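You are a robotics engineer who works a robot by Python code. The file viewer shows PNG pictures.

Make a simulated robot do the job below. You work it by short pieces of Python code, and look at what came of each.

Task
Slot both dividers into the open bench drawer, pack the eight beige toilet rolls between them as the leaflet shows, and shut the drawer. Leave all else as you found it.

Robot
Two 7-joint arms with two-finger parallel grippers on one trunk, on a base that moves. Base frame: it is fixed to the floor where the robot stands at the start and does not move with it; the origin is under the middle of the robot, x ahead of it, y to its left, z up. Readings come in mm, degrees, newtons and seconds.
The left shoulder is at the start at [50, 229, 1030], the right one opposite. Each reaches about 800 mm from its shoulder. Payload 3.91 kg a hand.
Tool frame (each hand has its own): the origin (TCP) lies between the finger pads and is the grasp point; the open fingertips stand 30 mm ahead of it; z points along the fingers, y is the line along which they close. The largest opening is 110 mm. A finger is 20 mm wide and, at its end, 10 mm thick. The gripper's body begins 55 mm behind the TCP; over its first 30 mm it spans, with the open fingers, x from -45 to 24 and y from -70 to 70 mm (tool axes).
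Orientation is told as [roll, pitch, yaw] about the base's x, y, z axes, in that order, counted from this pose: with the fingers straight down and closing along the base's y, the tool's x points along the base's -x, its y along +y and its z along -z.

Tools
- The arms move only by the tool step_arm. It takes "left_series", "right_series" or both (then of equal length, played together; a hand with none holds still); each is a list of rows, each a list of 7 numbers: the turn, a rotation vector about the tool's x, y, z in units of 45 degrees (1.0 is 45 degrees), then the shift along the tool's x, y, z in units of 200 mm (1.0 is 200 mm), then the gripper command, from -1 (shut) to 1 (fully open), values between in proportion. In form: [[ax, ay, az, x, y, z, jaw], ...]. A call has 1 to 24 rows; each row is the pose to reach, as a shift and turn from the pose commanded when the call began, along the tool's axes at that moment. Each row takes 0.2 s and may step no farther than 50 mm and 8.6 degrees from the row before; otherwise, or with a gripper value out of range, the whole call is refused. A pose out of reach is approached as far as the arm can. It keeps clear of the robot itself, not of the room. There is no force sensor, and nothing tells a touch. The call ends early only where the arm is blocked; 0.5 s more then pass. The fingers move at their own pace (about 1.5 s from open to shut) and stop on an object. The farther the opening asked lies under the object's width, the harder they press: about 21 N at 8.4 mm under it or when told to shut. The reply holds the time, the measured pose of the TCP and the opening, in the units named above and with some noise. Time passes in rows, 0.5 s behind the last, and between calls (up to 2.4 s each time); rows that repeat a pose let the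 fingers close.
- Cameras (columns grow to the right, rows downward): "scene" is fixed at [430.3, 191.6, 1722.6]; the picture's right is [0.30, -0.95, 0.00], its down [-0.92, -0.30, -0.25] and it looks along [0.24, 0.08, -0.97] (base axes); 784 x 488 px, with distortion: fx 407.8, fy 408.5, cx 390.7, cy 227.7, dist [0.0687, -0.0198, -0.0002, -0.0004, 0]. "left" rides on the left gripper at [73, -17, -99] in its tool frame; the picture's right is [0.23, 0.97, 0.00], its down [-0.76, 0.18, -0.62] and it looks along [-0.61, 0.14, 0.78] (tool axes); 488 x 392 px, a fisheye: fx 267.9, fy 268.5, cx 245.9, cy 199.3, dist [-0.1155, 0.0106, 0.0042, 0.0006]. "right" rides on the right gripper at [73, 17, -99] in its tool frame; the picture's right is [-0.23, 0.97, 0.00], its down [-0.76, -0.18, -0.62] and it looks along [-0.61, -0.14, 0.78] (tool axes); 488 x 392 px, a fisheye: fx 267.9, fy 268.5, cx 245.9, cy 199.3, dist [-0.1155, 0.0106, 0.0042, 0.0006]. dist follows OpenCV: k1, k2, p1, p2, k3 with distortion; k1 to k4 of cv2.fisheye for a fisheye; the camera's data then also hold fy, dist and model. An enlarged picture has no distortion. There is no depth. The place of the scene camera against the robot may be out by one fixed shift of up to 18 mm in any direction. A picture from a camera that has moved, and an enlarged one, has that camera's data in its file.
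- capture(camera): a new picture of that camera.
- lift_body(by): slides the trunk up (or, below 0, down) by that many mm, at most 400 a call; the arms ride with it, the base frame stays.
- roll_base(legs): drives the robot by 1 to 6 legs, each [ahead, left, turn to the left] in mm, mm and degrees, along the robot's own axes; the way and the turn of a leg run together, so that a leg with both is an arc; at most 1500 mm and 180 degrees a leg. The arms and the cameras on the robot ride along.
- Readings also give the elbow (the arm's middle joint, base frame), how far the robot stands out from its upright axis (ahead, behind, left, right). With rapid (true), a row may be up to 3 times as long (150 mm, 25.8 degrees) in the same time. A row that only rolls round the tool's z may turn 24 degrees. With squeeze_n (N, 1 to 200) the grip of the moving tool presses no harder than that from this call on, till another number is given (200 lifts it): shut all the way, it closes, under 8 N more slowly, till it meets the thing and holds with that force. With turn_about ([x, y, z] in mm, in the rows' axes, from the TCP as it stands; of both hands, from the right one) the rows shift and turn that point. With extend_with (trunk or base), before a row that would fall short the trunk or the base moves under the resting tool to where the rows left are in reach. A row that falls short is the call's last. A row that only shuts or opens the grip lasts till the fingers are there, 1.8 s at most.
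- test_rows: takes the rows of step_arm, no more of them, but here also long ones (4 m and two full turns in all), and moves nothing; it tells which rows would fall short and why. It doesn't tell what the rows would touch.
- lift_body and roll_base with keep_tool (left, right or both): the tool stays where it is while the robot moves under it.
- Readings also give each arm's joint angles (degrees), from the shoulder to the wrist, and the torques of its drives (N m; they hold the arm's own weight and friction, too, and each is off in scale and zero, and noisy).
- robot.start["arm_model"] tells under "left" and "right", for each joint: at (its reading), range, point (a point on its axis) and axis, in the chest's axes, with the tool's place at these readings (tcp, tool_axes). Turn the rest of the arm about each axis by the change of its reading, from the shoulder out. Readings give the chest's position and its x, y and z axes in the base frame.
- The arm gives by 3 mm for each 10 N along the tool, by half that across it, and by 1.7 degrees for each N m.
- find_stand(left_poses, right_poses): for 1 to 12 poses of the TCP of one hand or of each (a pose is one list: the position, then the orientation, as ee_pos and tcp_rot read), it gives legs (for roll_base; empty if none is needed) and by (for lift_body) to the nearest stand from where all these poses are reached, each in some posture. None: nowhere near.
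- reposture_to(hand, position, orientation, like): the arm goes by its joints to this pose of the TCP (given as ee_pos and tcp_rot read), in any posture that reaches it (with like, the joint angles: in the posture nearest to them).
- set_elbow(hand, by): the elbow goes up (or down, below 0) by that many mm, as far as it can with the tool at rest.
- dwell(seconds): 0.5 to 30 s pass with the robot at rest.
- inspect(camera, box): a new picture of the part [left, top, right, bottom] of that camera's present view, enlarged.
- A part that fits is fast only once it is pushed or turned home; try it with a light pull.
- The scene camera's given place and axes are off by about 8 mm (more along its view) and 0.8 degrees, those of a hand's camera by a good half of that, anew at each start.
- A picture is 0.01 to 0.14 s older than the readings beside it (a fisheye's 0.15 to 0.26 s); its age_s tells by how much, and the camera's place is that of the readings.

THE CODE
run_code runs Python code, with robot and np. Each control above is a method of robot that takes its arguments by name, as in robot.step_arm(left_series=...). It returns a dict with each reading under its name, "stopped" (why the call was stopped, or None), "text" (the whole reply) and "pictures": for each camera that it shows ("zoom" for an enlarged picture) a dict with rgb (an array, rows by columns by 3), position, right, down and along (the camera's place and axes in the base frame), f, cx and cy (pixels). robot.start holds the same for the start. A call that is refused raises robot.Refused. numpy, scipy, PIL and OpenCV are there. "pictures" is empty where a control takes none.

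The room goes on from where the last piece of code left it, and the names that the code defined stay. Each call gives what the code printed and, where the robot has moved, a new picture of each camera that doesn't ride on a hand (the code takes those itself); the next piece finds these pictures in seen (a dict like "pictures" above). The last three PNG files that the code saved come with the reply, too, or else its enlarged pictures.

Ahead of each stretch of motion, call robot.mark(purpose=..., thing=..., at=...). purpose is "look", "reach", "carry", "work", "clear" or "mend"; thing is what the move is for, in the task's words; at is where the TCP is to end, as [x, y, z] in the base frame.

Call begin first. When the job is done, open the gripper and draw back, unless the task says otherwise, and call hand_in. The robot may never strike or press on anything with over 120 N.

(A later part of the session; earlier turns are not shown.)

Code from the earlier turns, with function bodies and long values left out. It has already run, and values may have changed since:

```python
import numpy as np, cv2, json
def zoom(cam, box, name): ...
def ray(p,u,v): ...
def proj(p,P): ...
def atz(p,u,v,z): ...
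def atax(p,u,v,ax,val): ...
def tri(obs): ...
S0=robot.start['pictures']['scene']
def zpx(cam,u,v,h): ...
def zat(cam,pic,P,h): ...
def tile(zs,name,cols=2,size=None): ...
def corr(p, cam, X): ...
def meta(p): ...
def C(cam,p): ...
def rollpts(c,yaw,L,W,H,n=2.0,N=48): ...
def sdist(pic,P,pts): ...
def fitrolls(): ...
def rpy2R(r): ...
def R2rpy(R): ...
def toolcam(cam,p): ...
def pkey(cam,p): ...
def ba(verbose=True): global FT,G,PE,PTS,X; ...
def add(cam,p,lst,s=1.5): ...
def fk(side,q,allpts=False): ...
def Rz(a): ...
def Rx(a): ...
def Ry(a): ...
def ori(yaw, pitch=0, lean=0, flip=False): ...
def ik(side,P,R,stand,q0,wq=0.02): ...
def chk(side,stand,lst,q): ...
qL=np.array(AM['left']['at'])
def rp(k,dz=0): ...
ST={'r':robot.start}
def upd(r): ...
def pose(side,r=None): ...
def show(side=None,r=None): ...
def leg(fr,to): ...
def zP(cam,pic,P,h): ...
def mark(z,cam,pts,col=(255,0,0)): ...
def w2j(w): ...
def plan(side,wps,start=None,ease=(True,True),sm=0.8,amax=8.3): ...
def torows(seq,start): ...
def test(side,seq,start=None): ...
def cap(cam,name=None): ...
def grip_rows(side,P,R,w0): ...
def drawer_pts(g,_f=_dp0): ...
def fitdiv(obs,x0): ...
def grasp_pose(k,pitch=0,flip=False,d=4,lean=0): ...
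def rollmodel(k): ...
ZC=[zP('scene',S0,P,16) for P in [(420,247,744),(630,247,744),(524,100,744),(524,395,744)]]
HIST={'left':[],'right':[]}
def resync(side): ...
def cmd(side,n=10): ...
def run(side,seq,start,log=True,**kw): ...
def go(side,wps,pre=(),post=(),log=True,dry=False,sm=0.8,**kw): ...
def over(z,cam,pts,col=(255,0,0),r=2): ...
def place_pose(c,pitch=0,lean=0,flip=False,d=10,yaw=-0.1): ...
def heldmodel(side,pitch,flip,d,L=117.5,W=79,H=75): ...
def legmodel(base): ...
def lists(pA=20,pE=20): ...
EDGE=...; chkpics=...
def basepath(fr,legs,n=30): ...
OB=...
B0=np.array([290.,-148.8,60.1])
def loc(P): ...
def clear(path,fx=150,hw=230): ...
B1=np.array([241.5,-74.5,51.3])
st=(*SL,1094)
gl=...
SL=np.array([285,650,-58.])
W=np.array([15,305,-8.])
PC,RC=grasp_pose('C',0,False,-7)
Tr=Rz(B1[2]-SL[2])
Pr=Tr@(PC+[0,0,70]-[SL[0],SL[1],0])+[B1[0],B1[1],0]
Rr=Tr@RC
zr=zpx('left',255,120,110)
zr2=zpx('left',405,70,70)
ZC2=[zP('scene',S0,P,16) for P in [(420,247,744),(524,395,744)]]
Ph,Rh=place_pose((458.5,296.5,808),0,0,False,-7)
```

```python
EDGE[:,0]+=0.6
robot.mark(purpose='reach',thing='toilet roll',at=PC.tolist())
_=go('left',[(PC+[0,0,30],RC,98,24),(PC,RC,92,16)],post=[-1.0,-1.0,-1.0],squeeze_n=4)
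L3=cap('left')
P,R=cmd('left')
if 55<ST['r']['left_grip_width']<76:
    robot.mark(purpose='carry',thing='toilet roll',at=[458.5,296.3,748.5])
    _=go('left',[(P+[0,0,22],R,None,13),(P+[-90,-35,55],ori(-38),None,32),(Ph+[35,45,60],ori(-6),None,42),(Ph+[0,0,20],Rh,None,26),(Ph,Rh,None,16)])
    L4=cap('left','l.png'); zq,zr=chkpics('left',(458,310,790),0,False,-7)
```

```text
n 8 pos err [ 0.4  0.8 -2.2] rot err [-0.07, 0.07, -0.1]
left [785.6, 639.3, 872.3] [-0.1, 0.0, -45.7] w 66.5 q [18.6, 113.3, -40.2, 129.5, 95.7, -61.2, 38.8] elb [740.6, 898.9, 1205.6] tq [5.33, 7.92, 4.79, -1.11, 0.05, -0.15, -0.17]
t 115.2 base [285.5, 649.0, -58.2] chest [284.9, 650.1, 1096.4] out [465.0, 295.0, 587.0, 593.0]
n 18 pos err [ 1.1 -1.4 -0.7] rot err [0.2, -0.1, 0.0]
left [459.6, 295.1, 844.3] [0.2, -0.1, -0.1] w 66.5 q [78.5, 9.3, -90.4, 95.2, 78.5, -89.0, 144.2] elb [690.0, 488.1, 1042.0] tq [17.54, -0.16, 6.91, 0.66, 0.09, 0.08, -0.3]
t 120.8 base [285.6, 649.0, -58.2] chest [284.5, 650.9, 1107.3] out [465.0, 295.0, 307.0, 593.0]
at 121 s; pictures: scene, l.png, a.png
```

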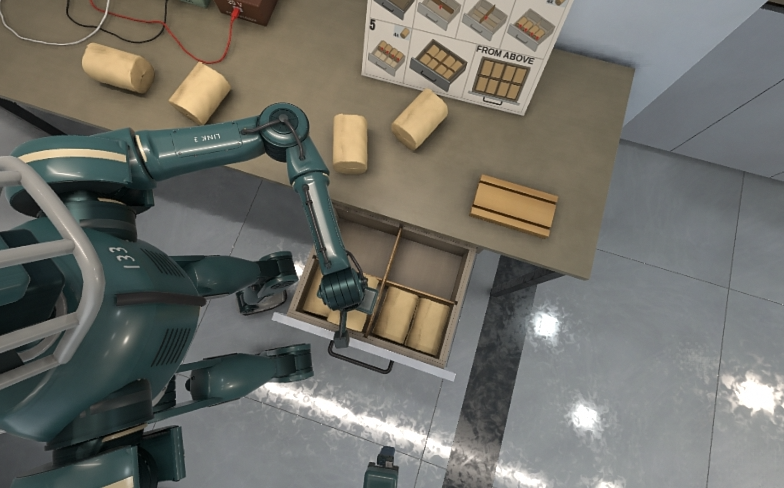

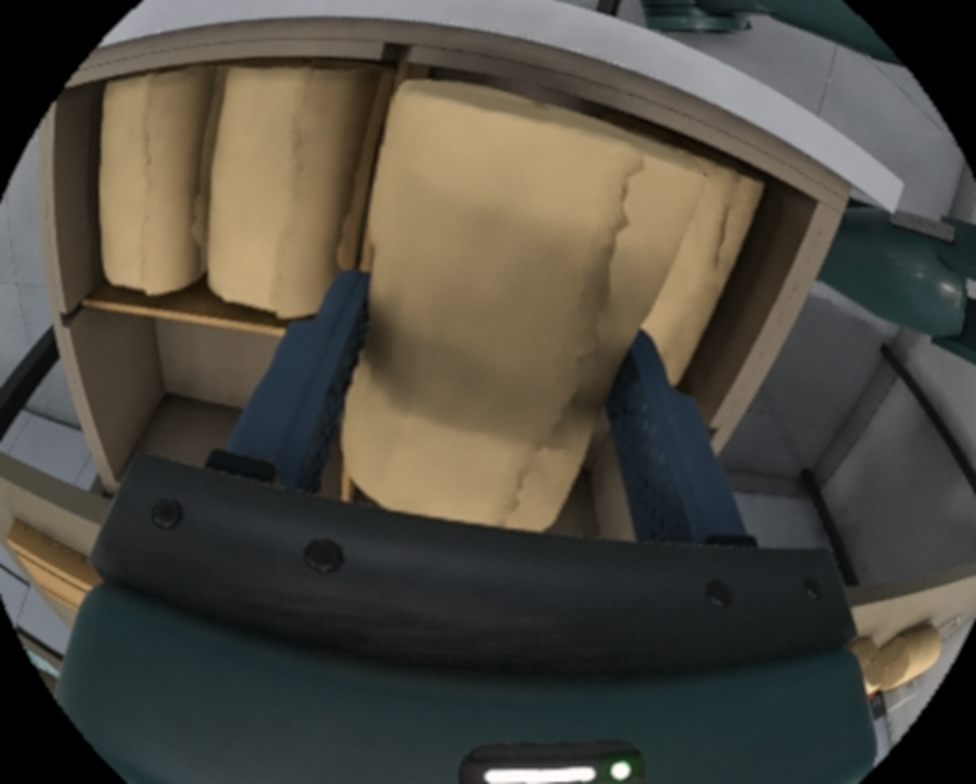

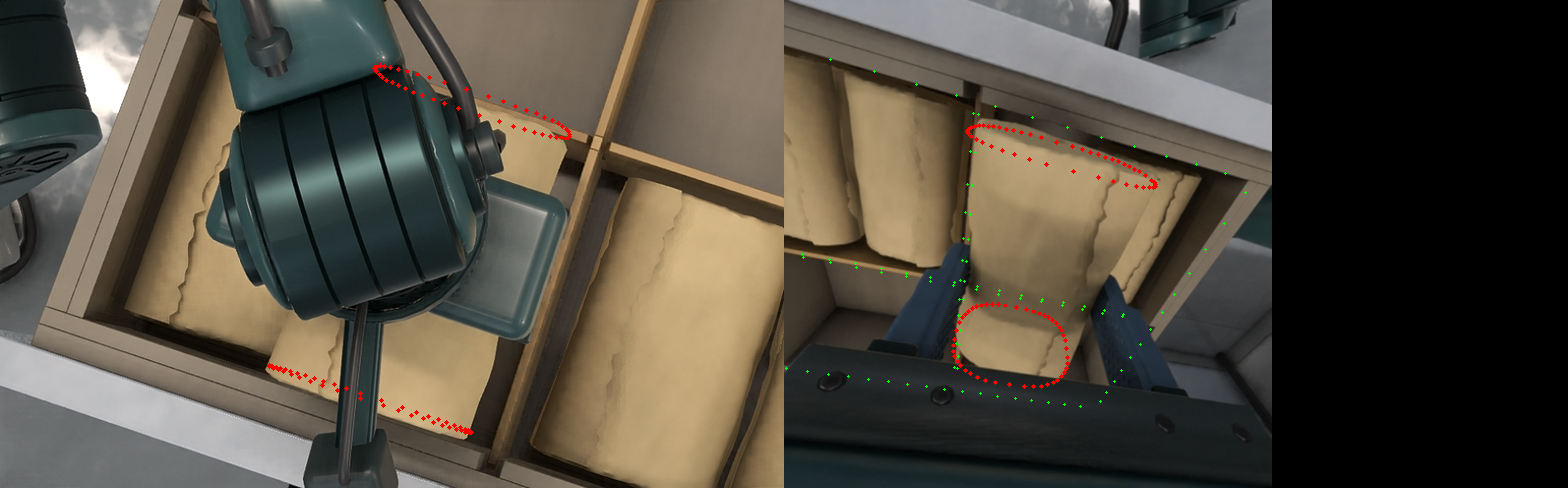

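```python
Pp,Rp=np.array([460.2,296.6,747.5]),Rh
_=go('left',[(Pp+[0,-1.5,70],Rp,None,16),(Pp+[0,-1,25],Rp,None,18),(Pp,Rp,None,10)],post=[w2j(75),w2j(75)])
L5=cap('left','l.png'); zq,zr=chkpics('left',(458,310,720),0,False,-5)
```

```text
n 10 pos err [-0.3  0.3 -0.2] rot err [0.2, -0.2, -0.1]
left [459.9, 296.9, 747.3] [0.2, -0.2, -0.2] w 74.3 q [70.0, 8.0, -97.3, 88.3, 70.2, -80.1, 141.4] elb [676.5, 494.8, 996.7] tq [16.31, -1.07, 5.59, 0.5, 0.1, -0.09, -0.2]
t 123.1 base [285.6, 649.0, -58.2] chest [284.7, 649.4, 1105.9] out [465.0, 295.0, 308.0, 593.0]
at 123 s; pictures: scene, l.png, a.png
```

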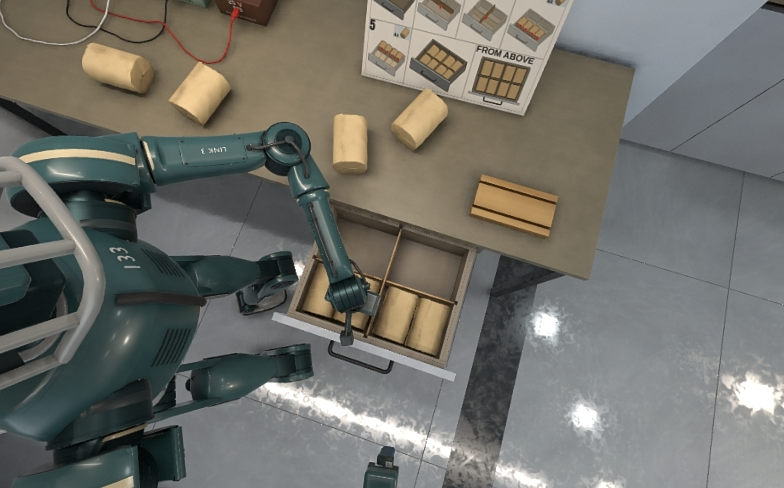

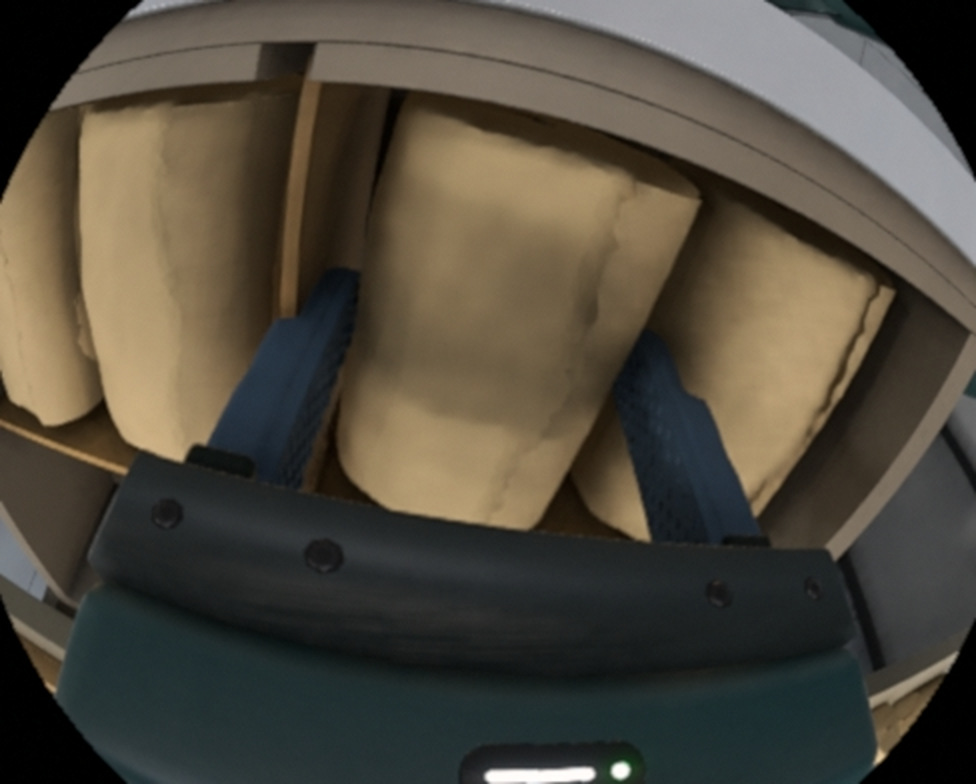

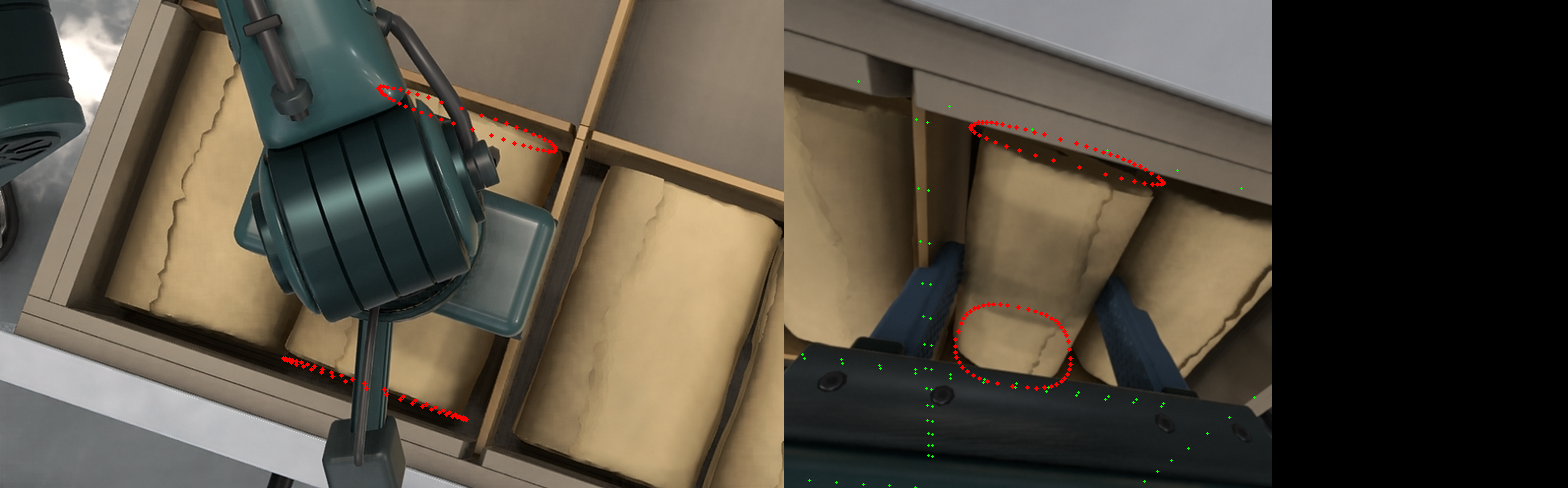

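```python
P,R=cmd('left')
PE,RE=grasp_pose('E',8,False,-2)
robot.mark(purpose='reach',thing='toilet roll',at=PE.tolist())
_=go('left',[(P+[0,1,32],R,None,12),(P+[3,0,75],R,84,32),((660,285,922),ori(-10,4),98,45),(PE-RE[:,2]*58+[-25,0,0],RE,98,42),(PE-RE[:,2]*32,RE,98,26),(PE,RE,98,16)])
L6=cap('left'); zr=zpx('left',244,170,160)
zq=zP('scene',S0,(458,247,720),70)
tile([zq,over(zr,'left',rollmodel('E'))],'a.png')
```

```text
n 19 pos err [ 1.3 -0.1 -0.8] rot err [0.09, -0.04, 0.2]
left [902.8, 282.7, 868.4] [0.1, -8.0, -22.6] w 98.1 q [82.4, 31.7, -84.8, 47.0, 78.1, -81.6, 51.4] elb [773.1, 573.9, 1078.4] tq [23.03, 1.06, 4.72, -0.36, -0.05, -0.02, -0.1]
t 127.4 base [285.6, 649.0, -58.2] chest [284.3, 649.9, 1111.5] out [683.0, 295.0, 434.0, 593.0]
at 127 s; pictures: scene, a.png
```

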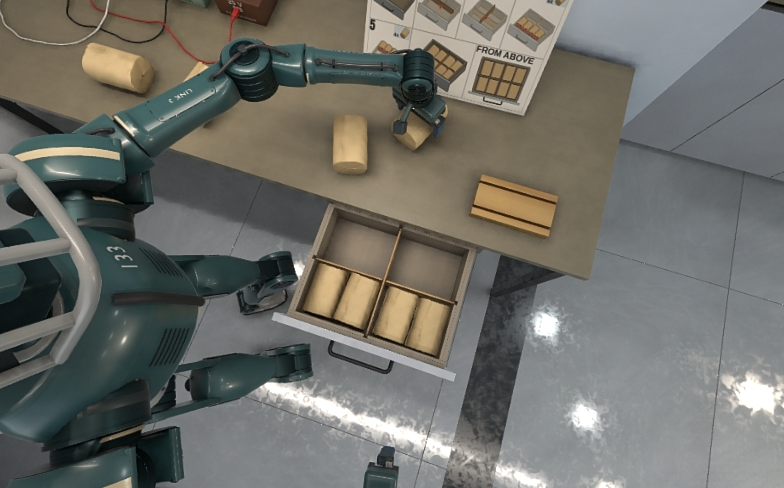

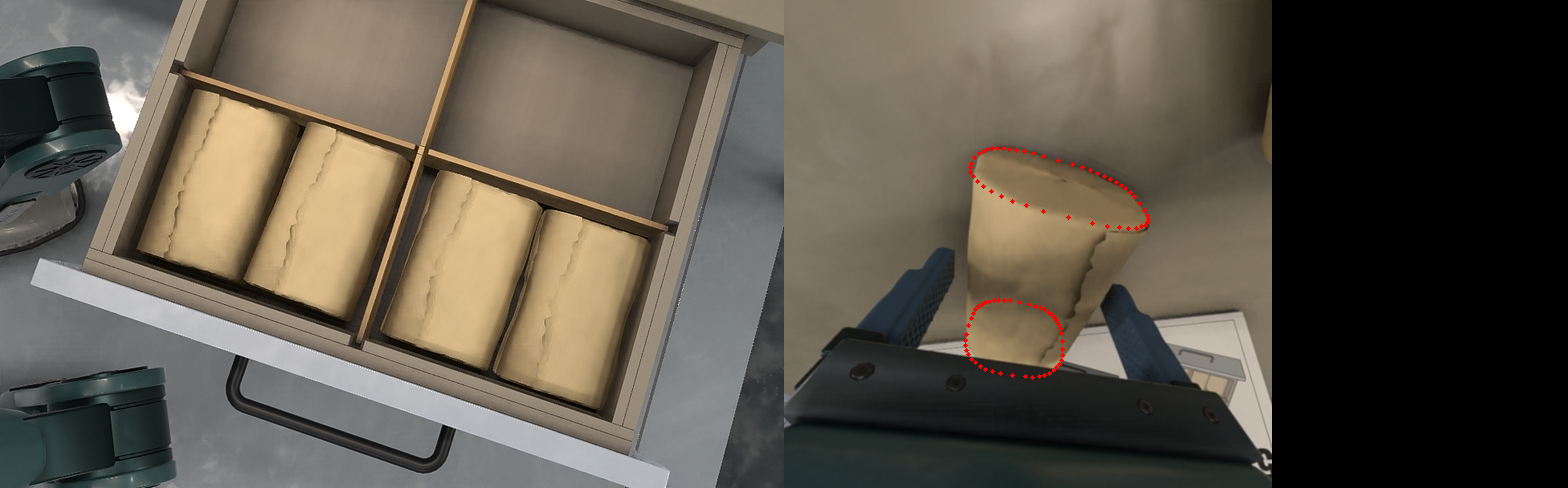

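```python
_=go('left',[],pre=[(PE,RE,w2j(88))],post=[-1.0,-1.0,-1.0],squeeze_n=4)
L7=cap('left')
P,R=cmd('left')
Ph,Rh=place_pose((590.5,131,812),8,-14,False,-2)
if 55<ST['r']['left_grip_width']<76:
    robot.mark(purpose='carry',thing='toilet roll',at=[587,132,735])
    _=go('left',[(P+[-4,0,22],R,None,13),(P+[-80,-30,52],ori(-17,8,-3),None,32),(Ph+[15,12,62],Rh,None,42),(Ph+[-2,0,25],Rh,None,24),(Ph,Rh,None,16)])
    L8=cap('left','l.png'); zq,zr=chkpics('left',(590,140,790),8,False,-2)
```

```text
n 4 pos err [ 1.3 -0.1 -0.7] rot err [0.05, -0.13, 0.3]
left [902.8, 282.7, 868.5] [0.1, -8.1, -22.5] w 67.8 q [82.4, 31.8, -84.8, 47.0, 78.1, -81.6, 51.4] elb [773.1, 573.9, 1078.4] tq [22.64, 0.57, 4.93, -0.39, -0.02, 0.05, -0.16]
t 130.4 base [285.5, 649.0, -58.2] chest [284.3, 649.9, 1111.4] out [683.0, 295.0, 434.0, 593.0]
n 15 pos err [ 0.9 -0.2  0.2] rot err [0.12, 0.26, -0.33]
left [587.0, 138.5, 842.9] [-14.0, -7.5, 1.5] w 67.8 q [78.3, 2.8, -86.9, 57.9, 65.8, -76.5, 116.0] elb [660.8, 468.6, 1052.0] tq [22.11, -1.23, 5.65, -0.27, -0.16, 0.37, -0.19]
t 134.0 base [285.5, 649.0, -58.2] chest [284.1, 649.6, 1113.1] out [642.0, 295.0, 295.0, 593.0]
at 134 s; pictures: scene, l.png, a.png
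```

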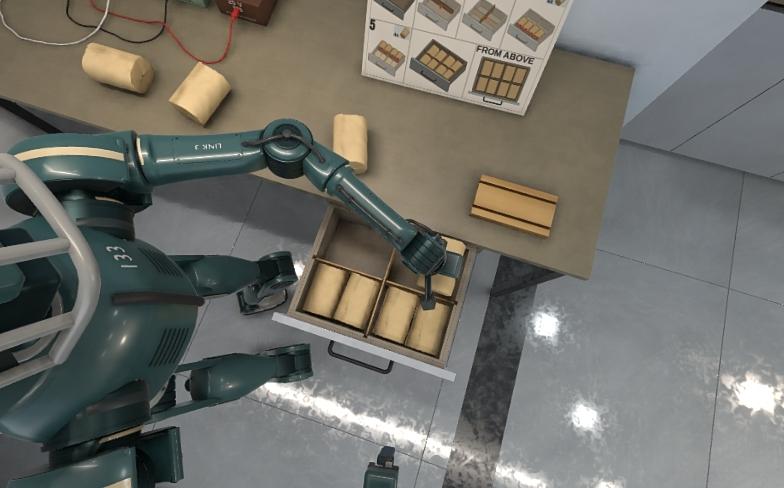

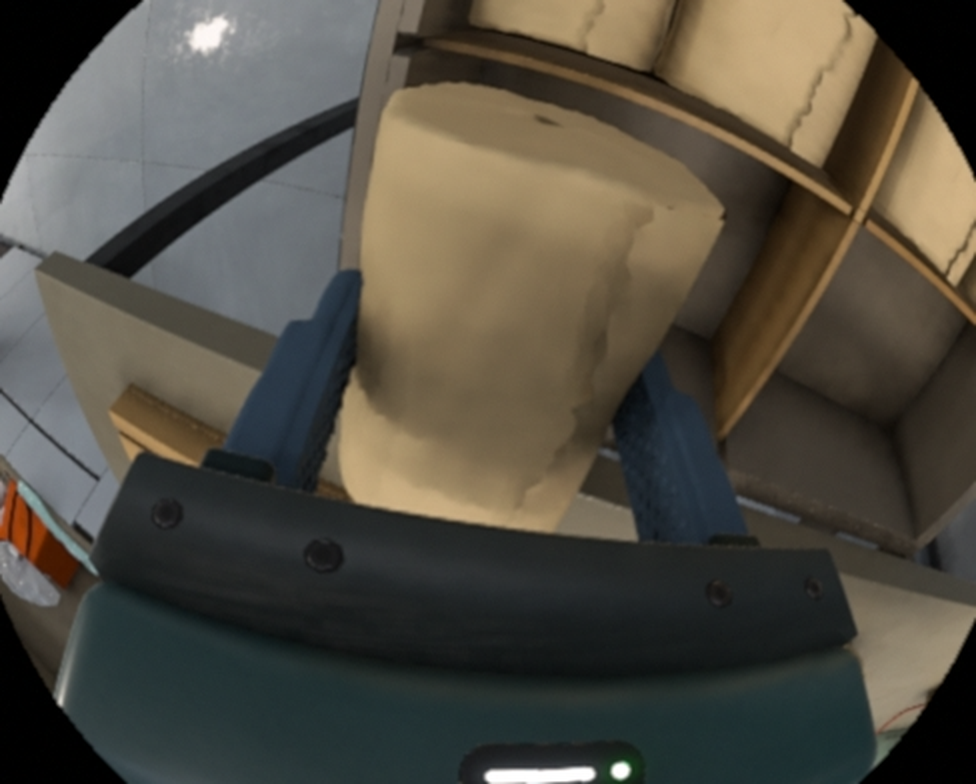

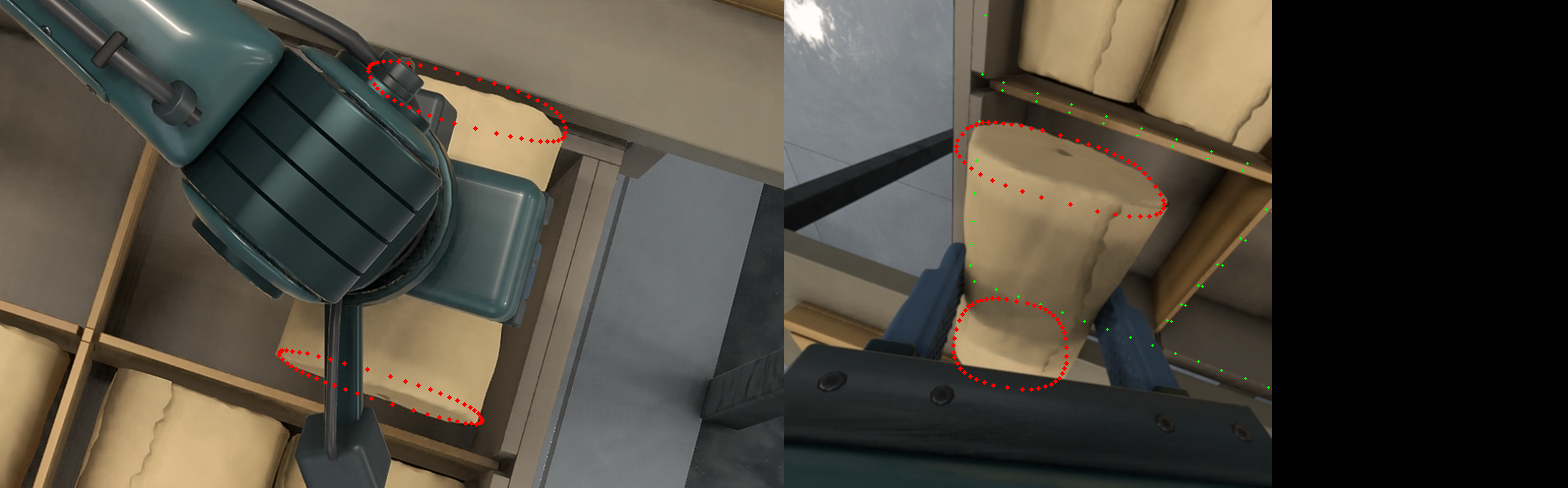

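```python
Pp,Rp=place_pose((591.3,124.2,703.3),8,-14,False,-2)
_=go('left',[(Pp+[0,5,80],Rp,None,16),(Pp+[0,3,25],Rp,None,20),(Pp,Rp,None,10)],post=[w2j(78),w2j(78)])
L9=cap('left','l.png'); zq,zr=chkpics('left',(590,140,720),8,False,-2)
```

```text
n 11 pos err [-0.1 -0.6 -0.5] rot err [0.22, 0.37, 0.28]
left [586.8, 131.3, 733.5] [-13.9, -7.4, 2.1] w 78.0 q [67.9, -5.1, -88.2, 39.3, 60.7, -64.6, 109.8] elb [615.0, 459.3, 996.7] tq [21.5, -1.59, 3.63, 0.95, -0.01, 0.14, -0.15]
t 136.5 base [285.5, 649.0, -58.2] chest [284.1, 649.7, 1113.1] out [653.0, 295.0, 295.0, 593.0]
at 137 s; pictures: scene, l.png, a.png
```

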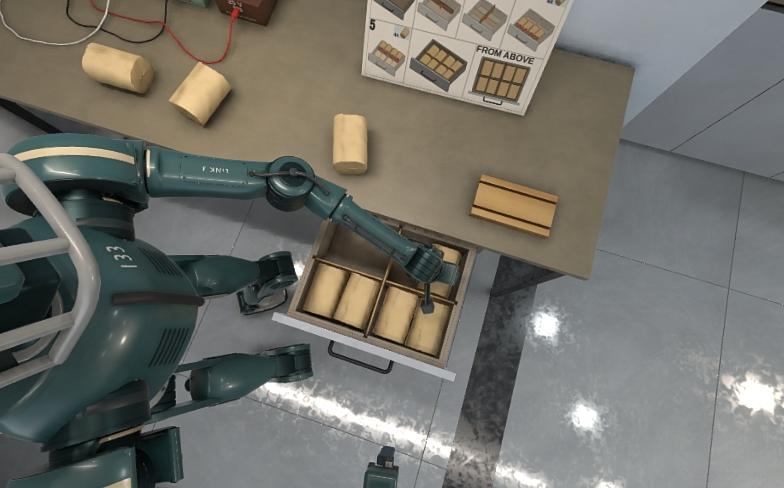

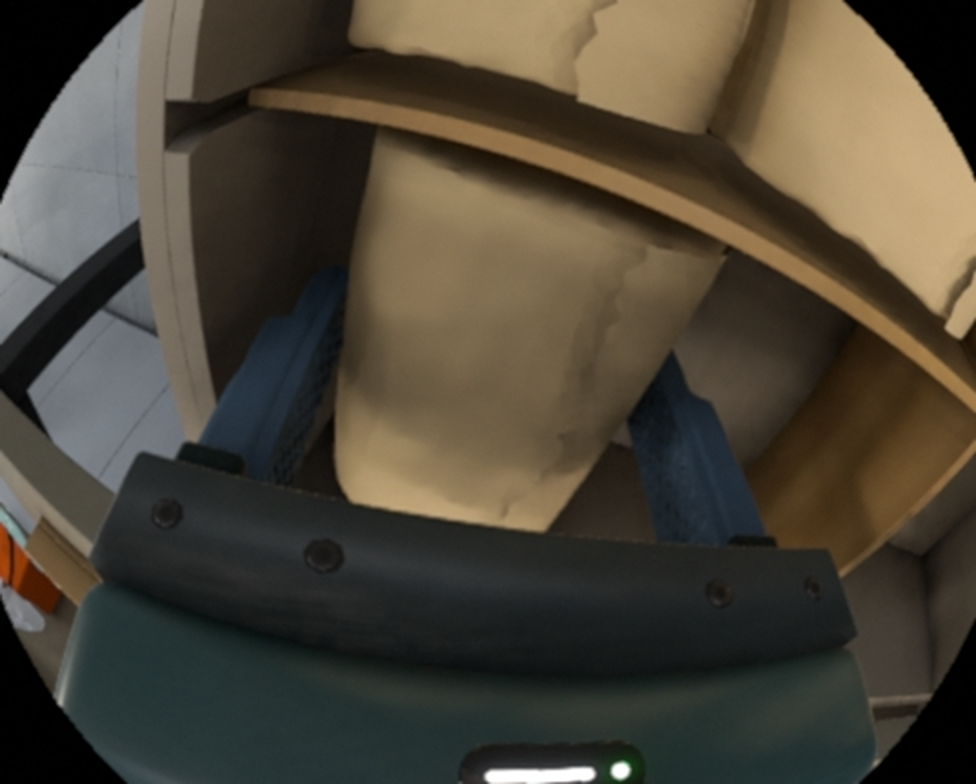

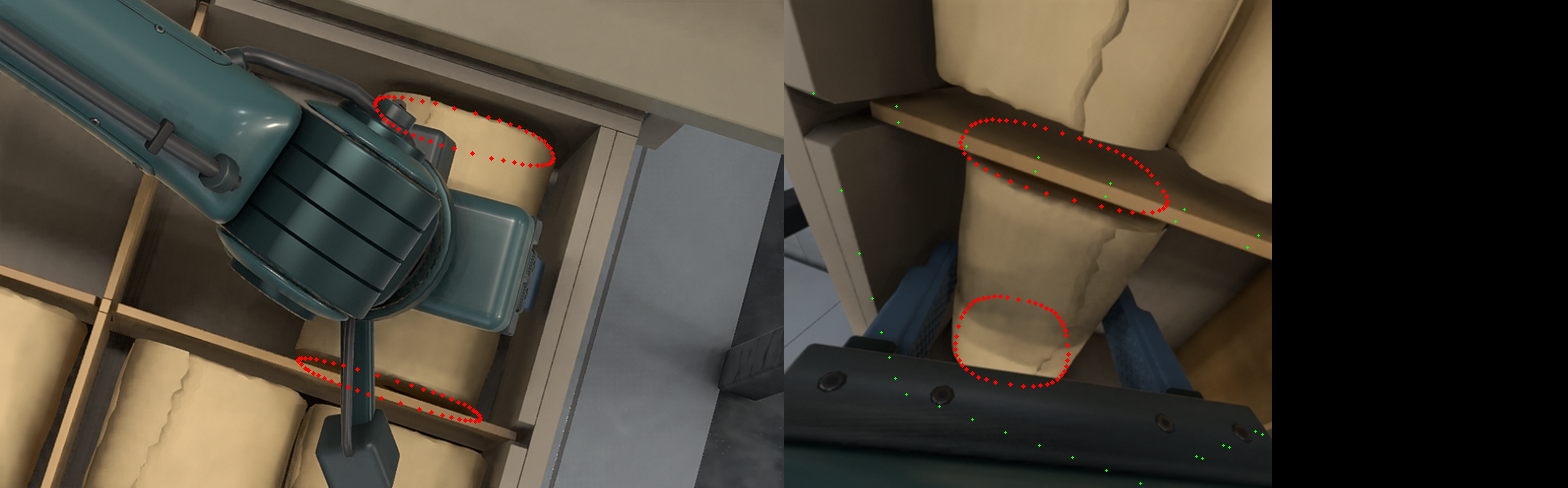

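```python
P,R=cmd('left')
PD,RDg=grasp_pose('D',0,False,-7)
robot.mark(purpose='reach',thing='toilet roll',at=PD.tolist())
_=go('left',[(P-R[:,2]*45,R,None,20),(P-R[:,2]*45+[0,10,62],R,85,36),((700,330,925),ori(13,2,-3),98,45),(PD+[-15,-10,55],RDg,98,40),(PD+[0,0,30],RDg,98,25),(PD,RDg,92,16)],post=[-1.0,-1.0,-1.0],squeeze_n=4)
L10=cap('left'); zr=zpx('left',244,170,160)
zq=zP('scene',S0,(590,160,720),42)
tile([zq,over(zr,'left',rollmodel('D'))],'a.png')
```

```text
n 20 pos err [0.1 0.6 0.5] rot err [0.06, -0.19, -0.13]
left [794.8, 418.3, 875.0] [0.0, -0.2, 18.2] w 65.1 q [76.4, 59.3, -80.6, 99.1, 82.7, -88.9, 115.6] elb [813.9, 717.1, 1074.0] tq [15.9, 1.43, 7.19, -0.13, 0.03, -0.07, -0.25]
t 142.8 base [285.5, 649.0, -58.2] chest [283.6, 651.0, 1110.7] out [526.0, 295.0, 551.0, 593.0]
at 143 s; pictures: scene, a.png
```

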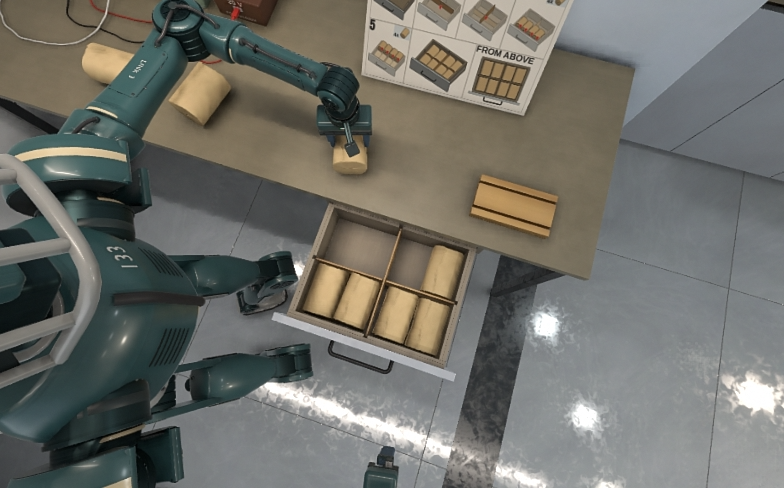

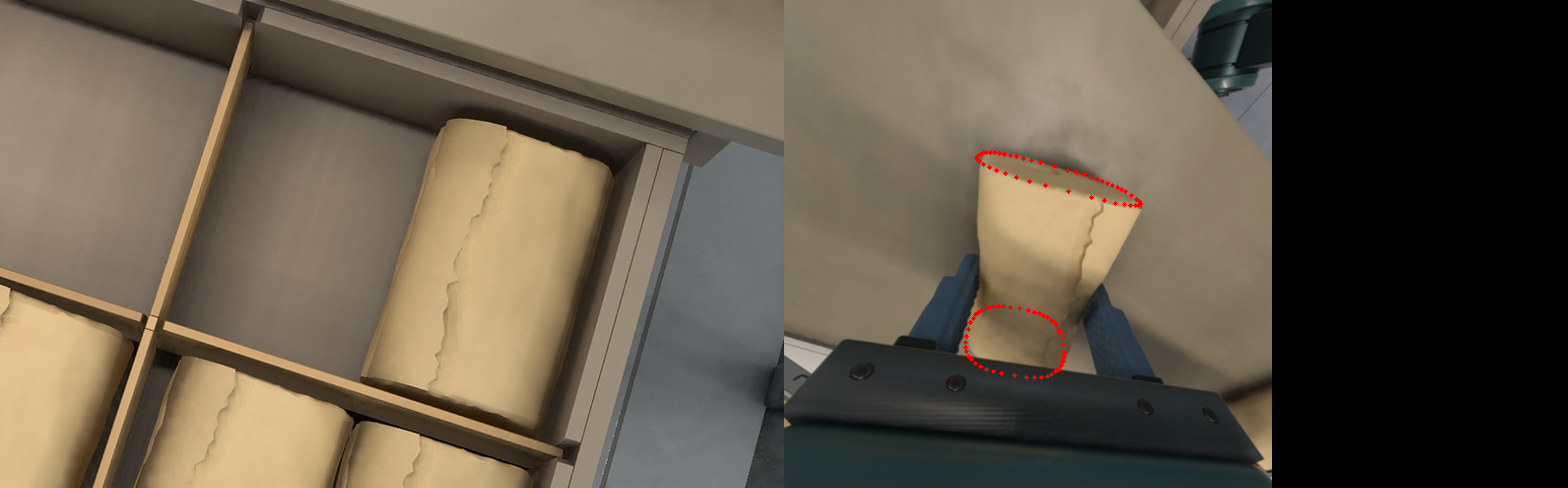

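```python
c=C('scene',zq)
print('E left side',[atz(c,u,v,700) for u,v in [(438,130),(400,255),(360,378)]],'right',[atz(c,u,v,708) for u,v in [(613,176),(575,305),(538,425)]])
print('divider',atz(c,160,316,744.4),atz(c,254,22,744.4),'long',atz(c,163,321,744.4),atz(c,562,450,744.4))
P,R=cmd('left')
Ph,Rh=place_pose((591,199,812),0,0,False,-7)
robot.mark(purpose='carry',thing='toilet roll',at=[591,197.5,748])
_=go('left',[(P+[0,0,22],R,None,13),(P+[-60,-55,52],ori(12),None,32),(Ph+[12,15,60],Rh,None,42),(Ph+[-2,0,25],Rh,None,24),(Ph,Rh,None,16)])
L11=cap('left','l.png'); zq,zr=chkpics('left',(590,190,790),0,False,-7)
```

```text
E left side [array([648.7, 156.2, 700. ]), array([590.6, 156.3, 700. ]), array([534.5, 157.4, 700. ])] right [array([650.6,  78.5, 708. ]), array([591.5,  79.1, 708. ]), array([537.8,  80.3, 708. ])]
divider [528.5 244.9 744.4] [659.7 245.6 744.4] long [526.9 243.1 744.4] [526.8  72.4 744.4]
n 14 pos err [0.6 0.2 0.2] rot err [0.1, -0.0, -0.1]
left [591.6, 199.2, 849.2] [0.1, 0.0, -0.2] w 65.2 q [78.6, 8.6, -84.7, 63.2, 78.4, -88.1, 112.3] elb [687.3, 485.1, 1054.8] tq [21.94, -0.73, 6.12, 0.44, -0.04, 0.0, -0.11]
t 146.1 base [285.5, 649.0, -58.2] chest [284.0, 649.9, 1112.2] out [605.0, 295.0, 321.0, 593.0]
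at 146 s; pictures: scene, l.png, a.png
```

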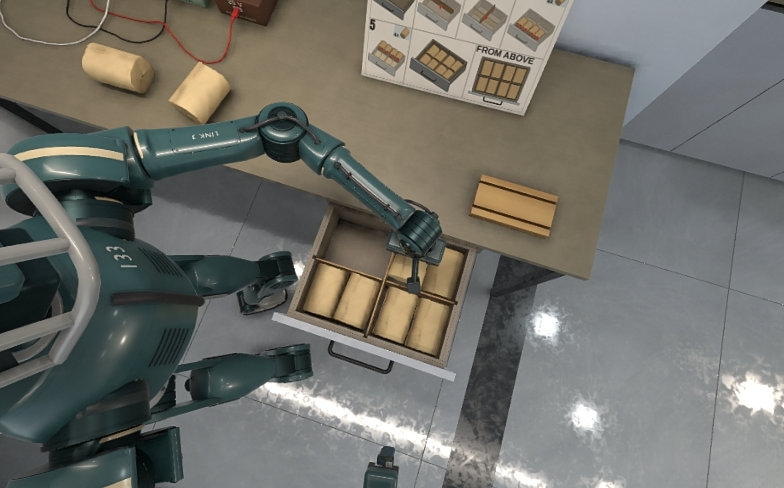

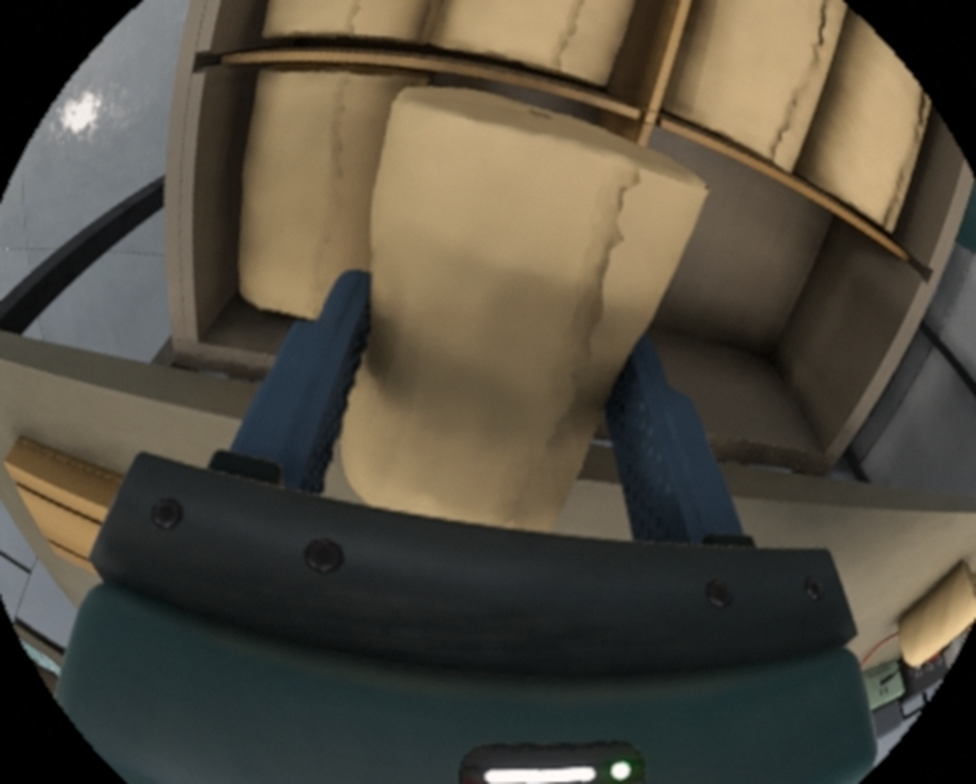

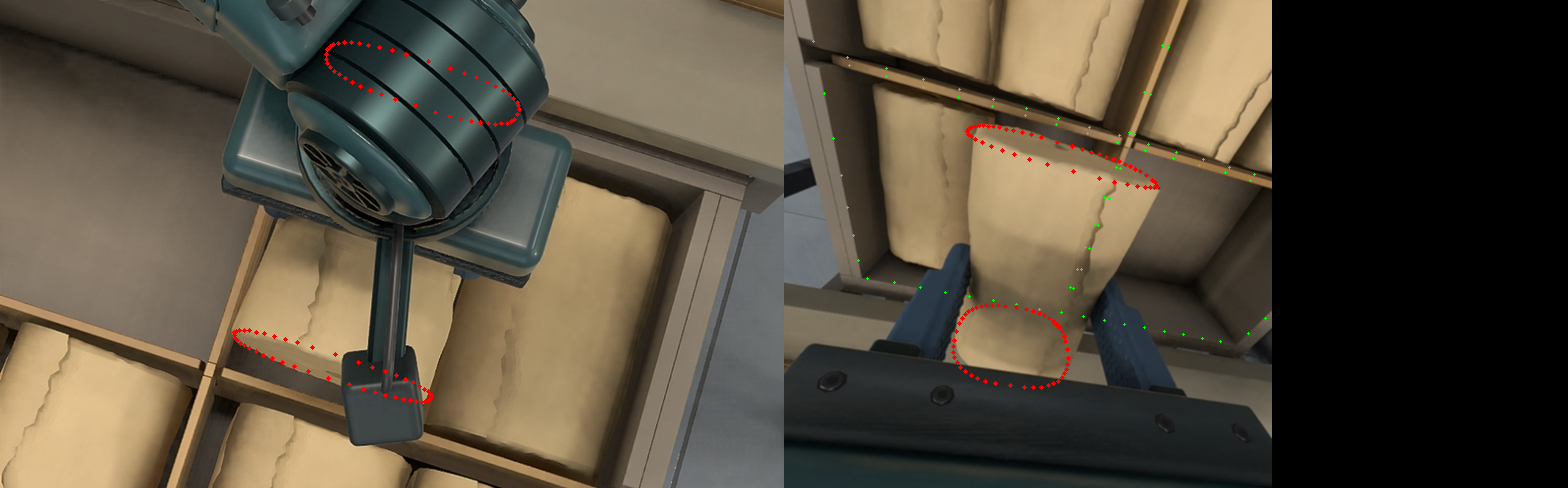

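```python
Pp,Rp=np.array([591.2,197.8,747.8]),Rh
_=go('left',[(Pp+[0,1.5,70],Rp,None,16),(Pp+[0,1,25],Rp,None,18),(Pp,Rp,None,10)],post=[w2j(75),w2j(75)])
L12=cap('left','l.png'); zq,zr=chkpics('left',(590,190,720),0,False,-7)
```

```text
n 11 pos err [-1.4  1.8  0.3] rot err [0.0, 0.0, -0.1]
left [589.8, 199.6, 748.1] [0.0, 0.0, -0.2] w 75.0 q [70.1, 4.7, -88.7, 53.2, 74.2, -77.9, 108.0] elb [665.3, 479.0, 1006.2] tq [21.41, -0.33, 5.3, 0.56, 0.03, -0.06, -0.21]
t 148.8 base [285.5, 649.0, -58.2] chest [285.6, 649.7, 1111.3] out [605.0, 295.0, 298.0, 593.0]
at 149 s; pictures: scene, l.png, a.png
```

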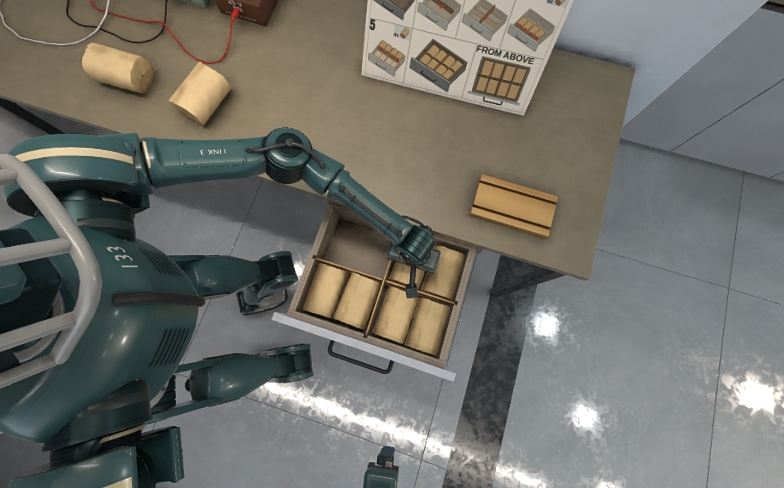

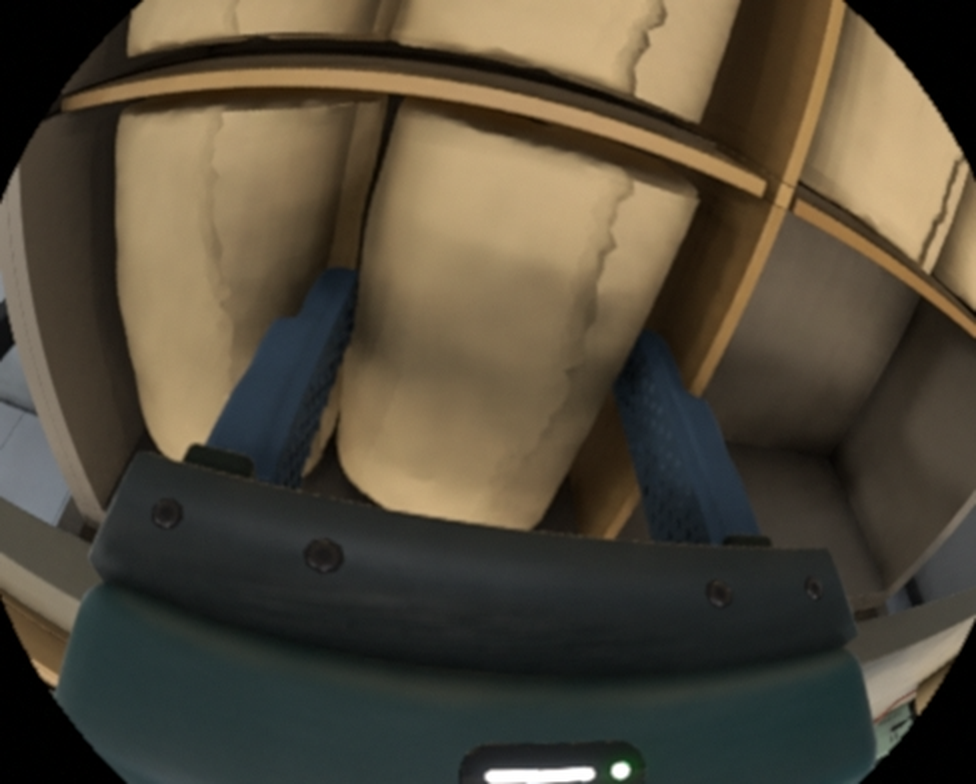

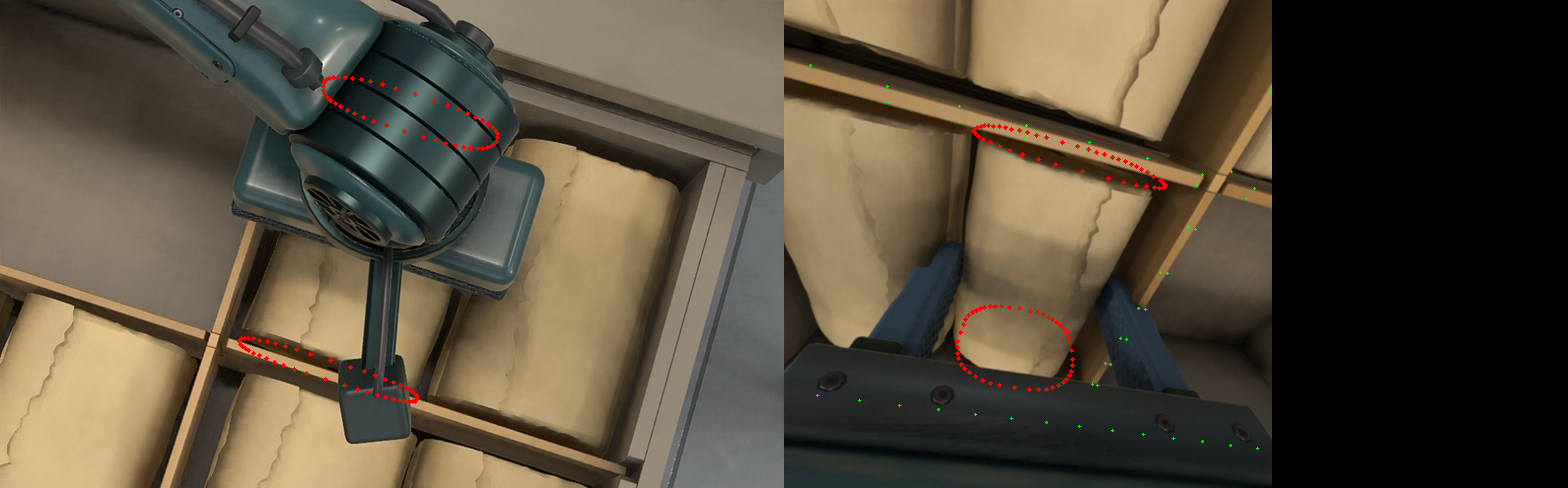

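```python
HIST['left'].pop()
P,R=cmd('left')
PB,RB=grasp_pose('B',0,False,-2)
wB=[(P+[0,-1.5,32],R,None,14),(P+[3,0,75],R,84,34),((680,330,915),ori(-3),98,47),((790,600,925),ori(-8),98,47),(PB+[0,-15,58],RB,98,45),(PB+[0,0,30],RB,98,25),(PB,RB,96,16)]
s=go('left',wB,dry=True)
```

```text
22 rows NOT RUN: every row is in reach
at 149 s; pictures: scene
```

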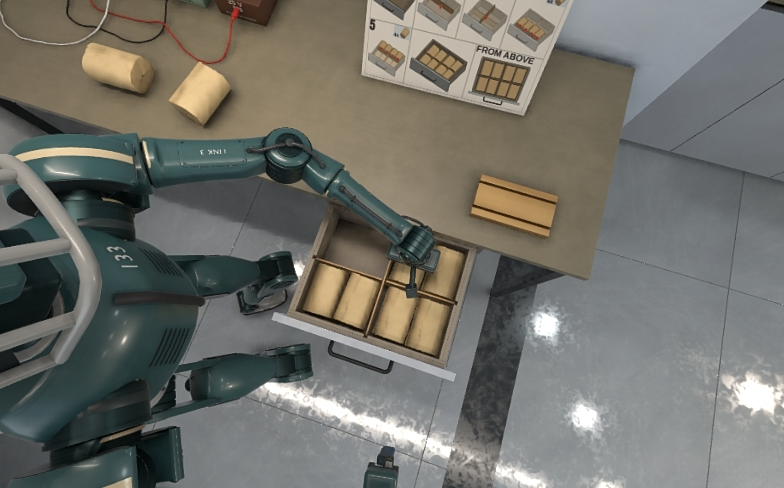

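```python
robot.mark(purpose='reach',thing='toilet roll',at=PB.tolist())
_=go('left',wB)
L13=cap('left','l.png'); zr=zpx('left',244,170,160)
zq=zP('scene',S0,(524,247,720),80)
tile([zq,over(zr,'left',rollmodel('B'))],'a.png')
```

```text
STOPPED stopped in row 7 (left hand): the arm was blocked; the commanded pose is now the measured one
n 22 pos err [-210.4 -597.7  -39.8] rot err [-4.77, 2.59, 10.68]
left [594.1, 202.2, 829.7] [-5.0, 2.1, -0.4] w 75.7 q [75.9, 13.3, -84.4, 69.3, 76.2, -82.0, 113.8] elb [705.6, 500.5, 1037.1] tq [20.31, 0.31, 5.56, 0.4, 0.34, -1.73, -0.26]
t 151.2 base [285.2, 648.5, -58.4] chest [283.3, 649.3, 1110.2] out [600.0, 295.0, 346.0, 593.0]
at 151 s; pictures: scene, l.png, a.png
```

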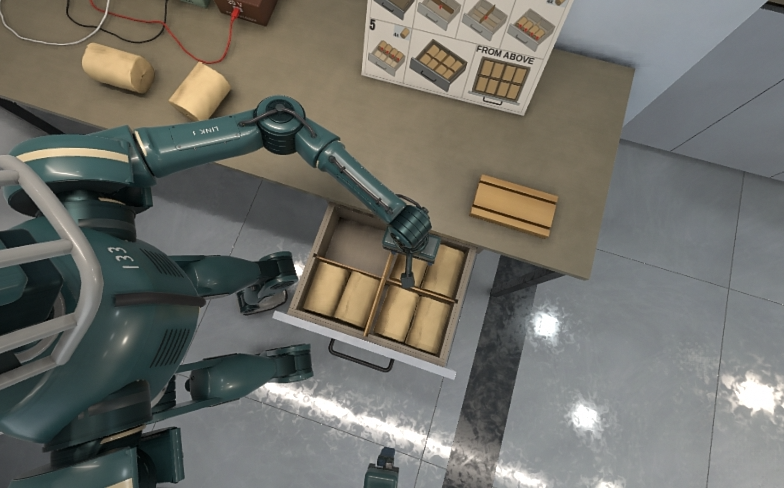

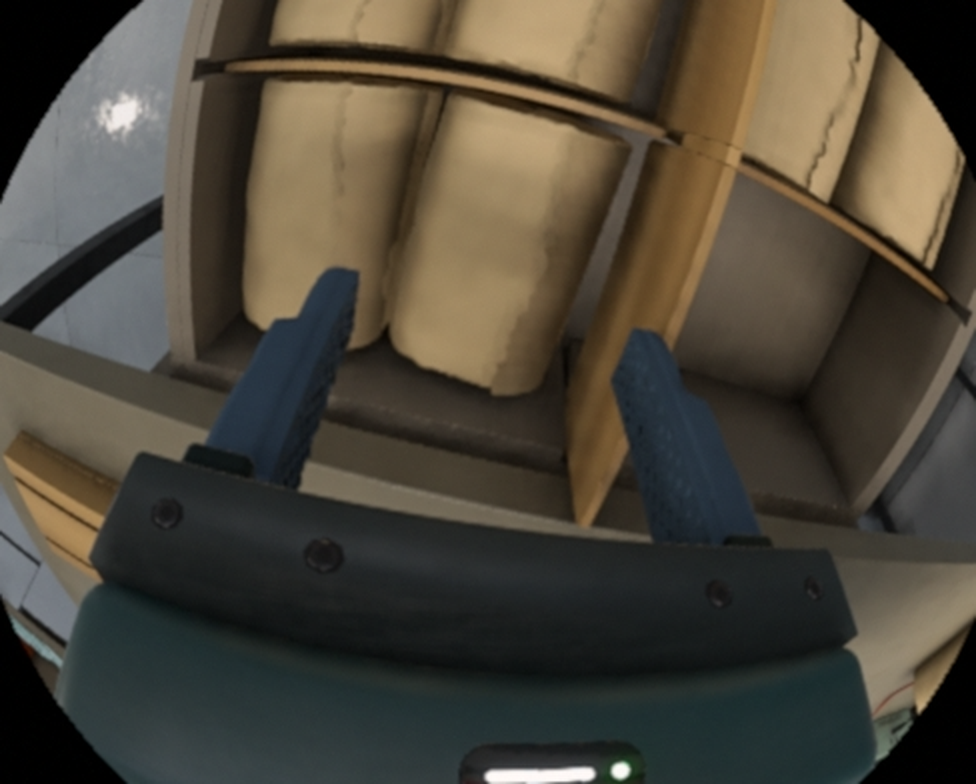

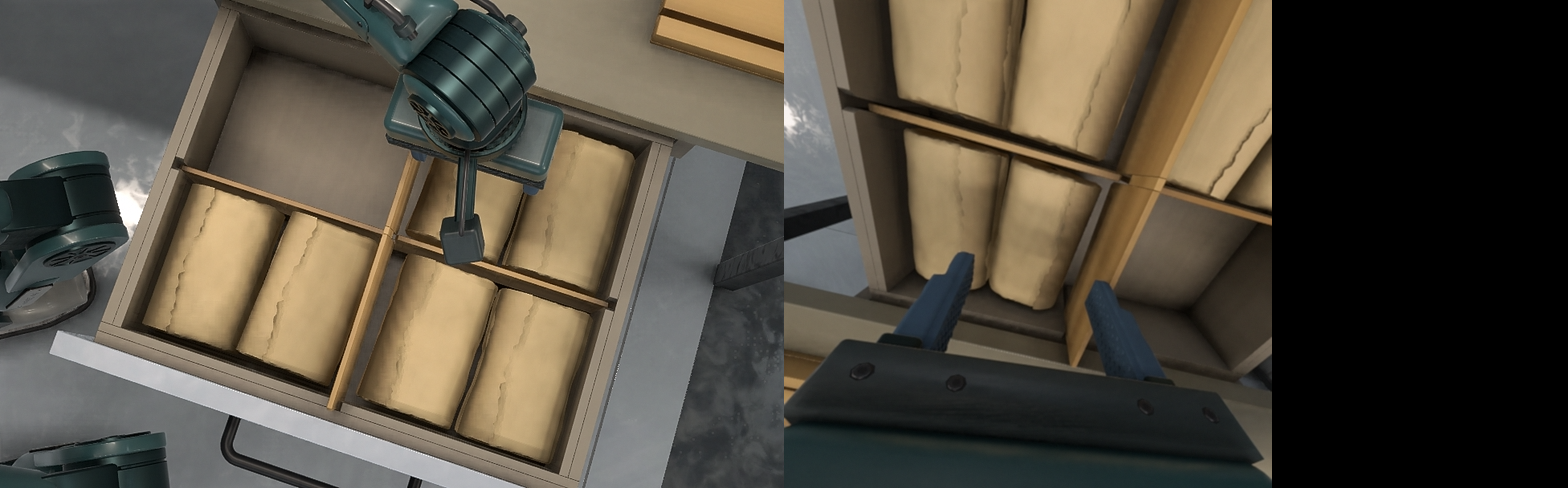

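```python
print(ST['r']['text'][-300:])
ZM=[zP('scene',S0,P,18) for P in [(395,250,790),(524,250,780),(524,425,764),(524,72,764)]]
DP=drawer_pts(G); allp=np.array(list(DP.values()))
tile([over(z,'scene',allp,r=1) for z in ZM],'a.png')
ZM2=[zpx('left',u,v,h) for u,v,h in [(350,72,35),(292,225,50),(355,30,30),(320,165,40)]]
tile(ZM2,'b.png')
R30=cap('right'); 
ZM3=[zP('right',R30,P,h) for P,h in [((395,250,790),25),((524,250,790),25),((650,250,790),25),((524,250,790),60)]]
tile(ZM3,'c.png')
```

```text
t x, y, heading: [285.2, 648.5, -58.4]
stands out: [600.0, 295.0, 346.0, 593.0]
chest position: [283.3, 649.3, 1110.2]
chest axes: [[0.5245, -0.8514, -0.0005], [0.8514, 0.5245, 0.0003], [0.0, -0.0006, 1.0]]
stopped in row 7 (left hand): the arm was blocked; the commanded pose is now the measured one
at 151 s; pictures: a.png, b.png, c.png
```

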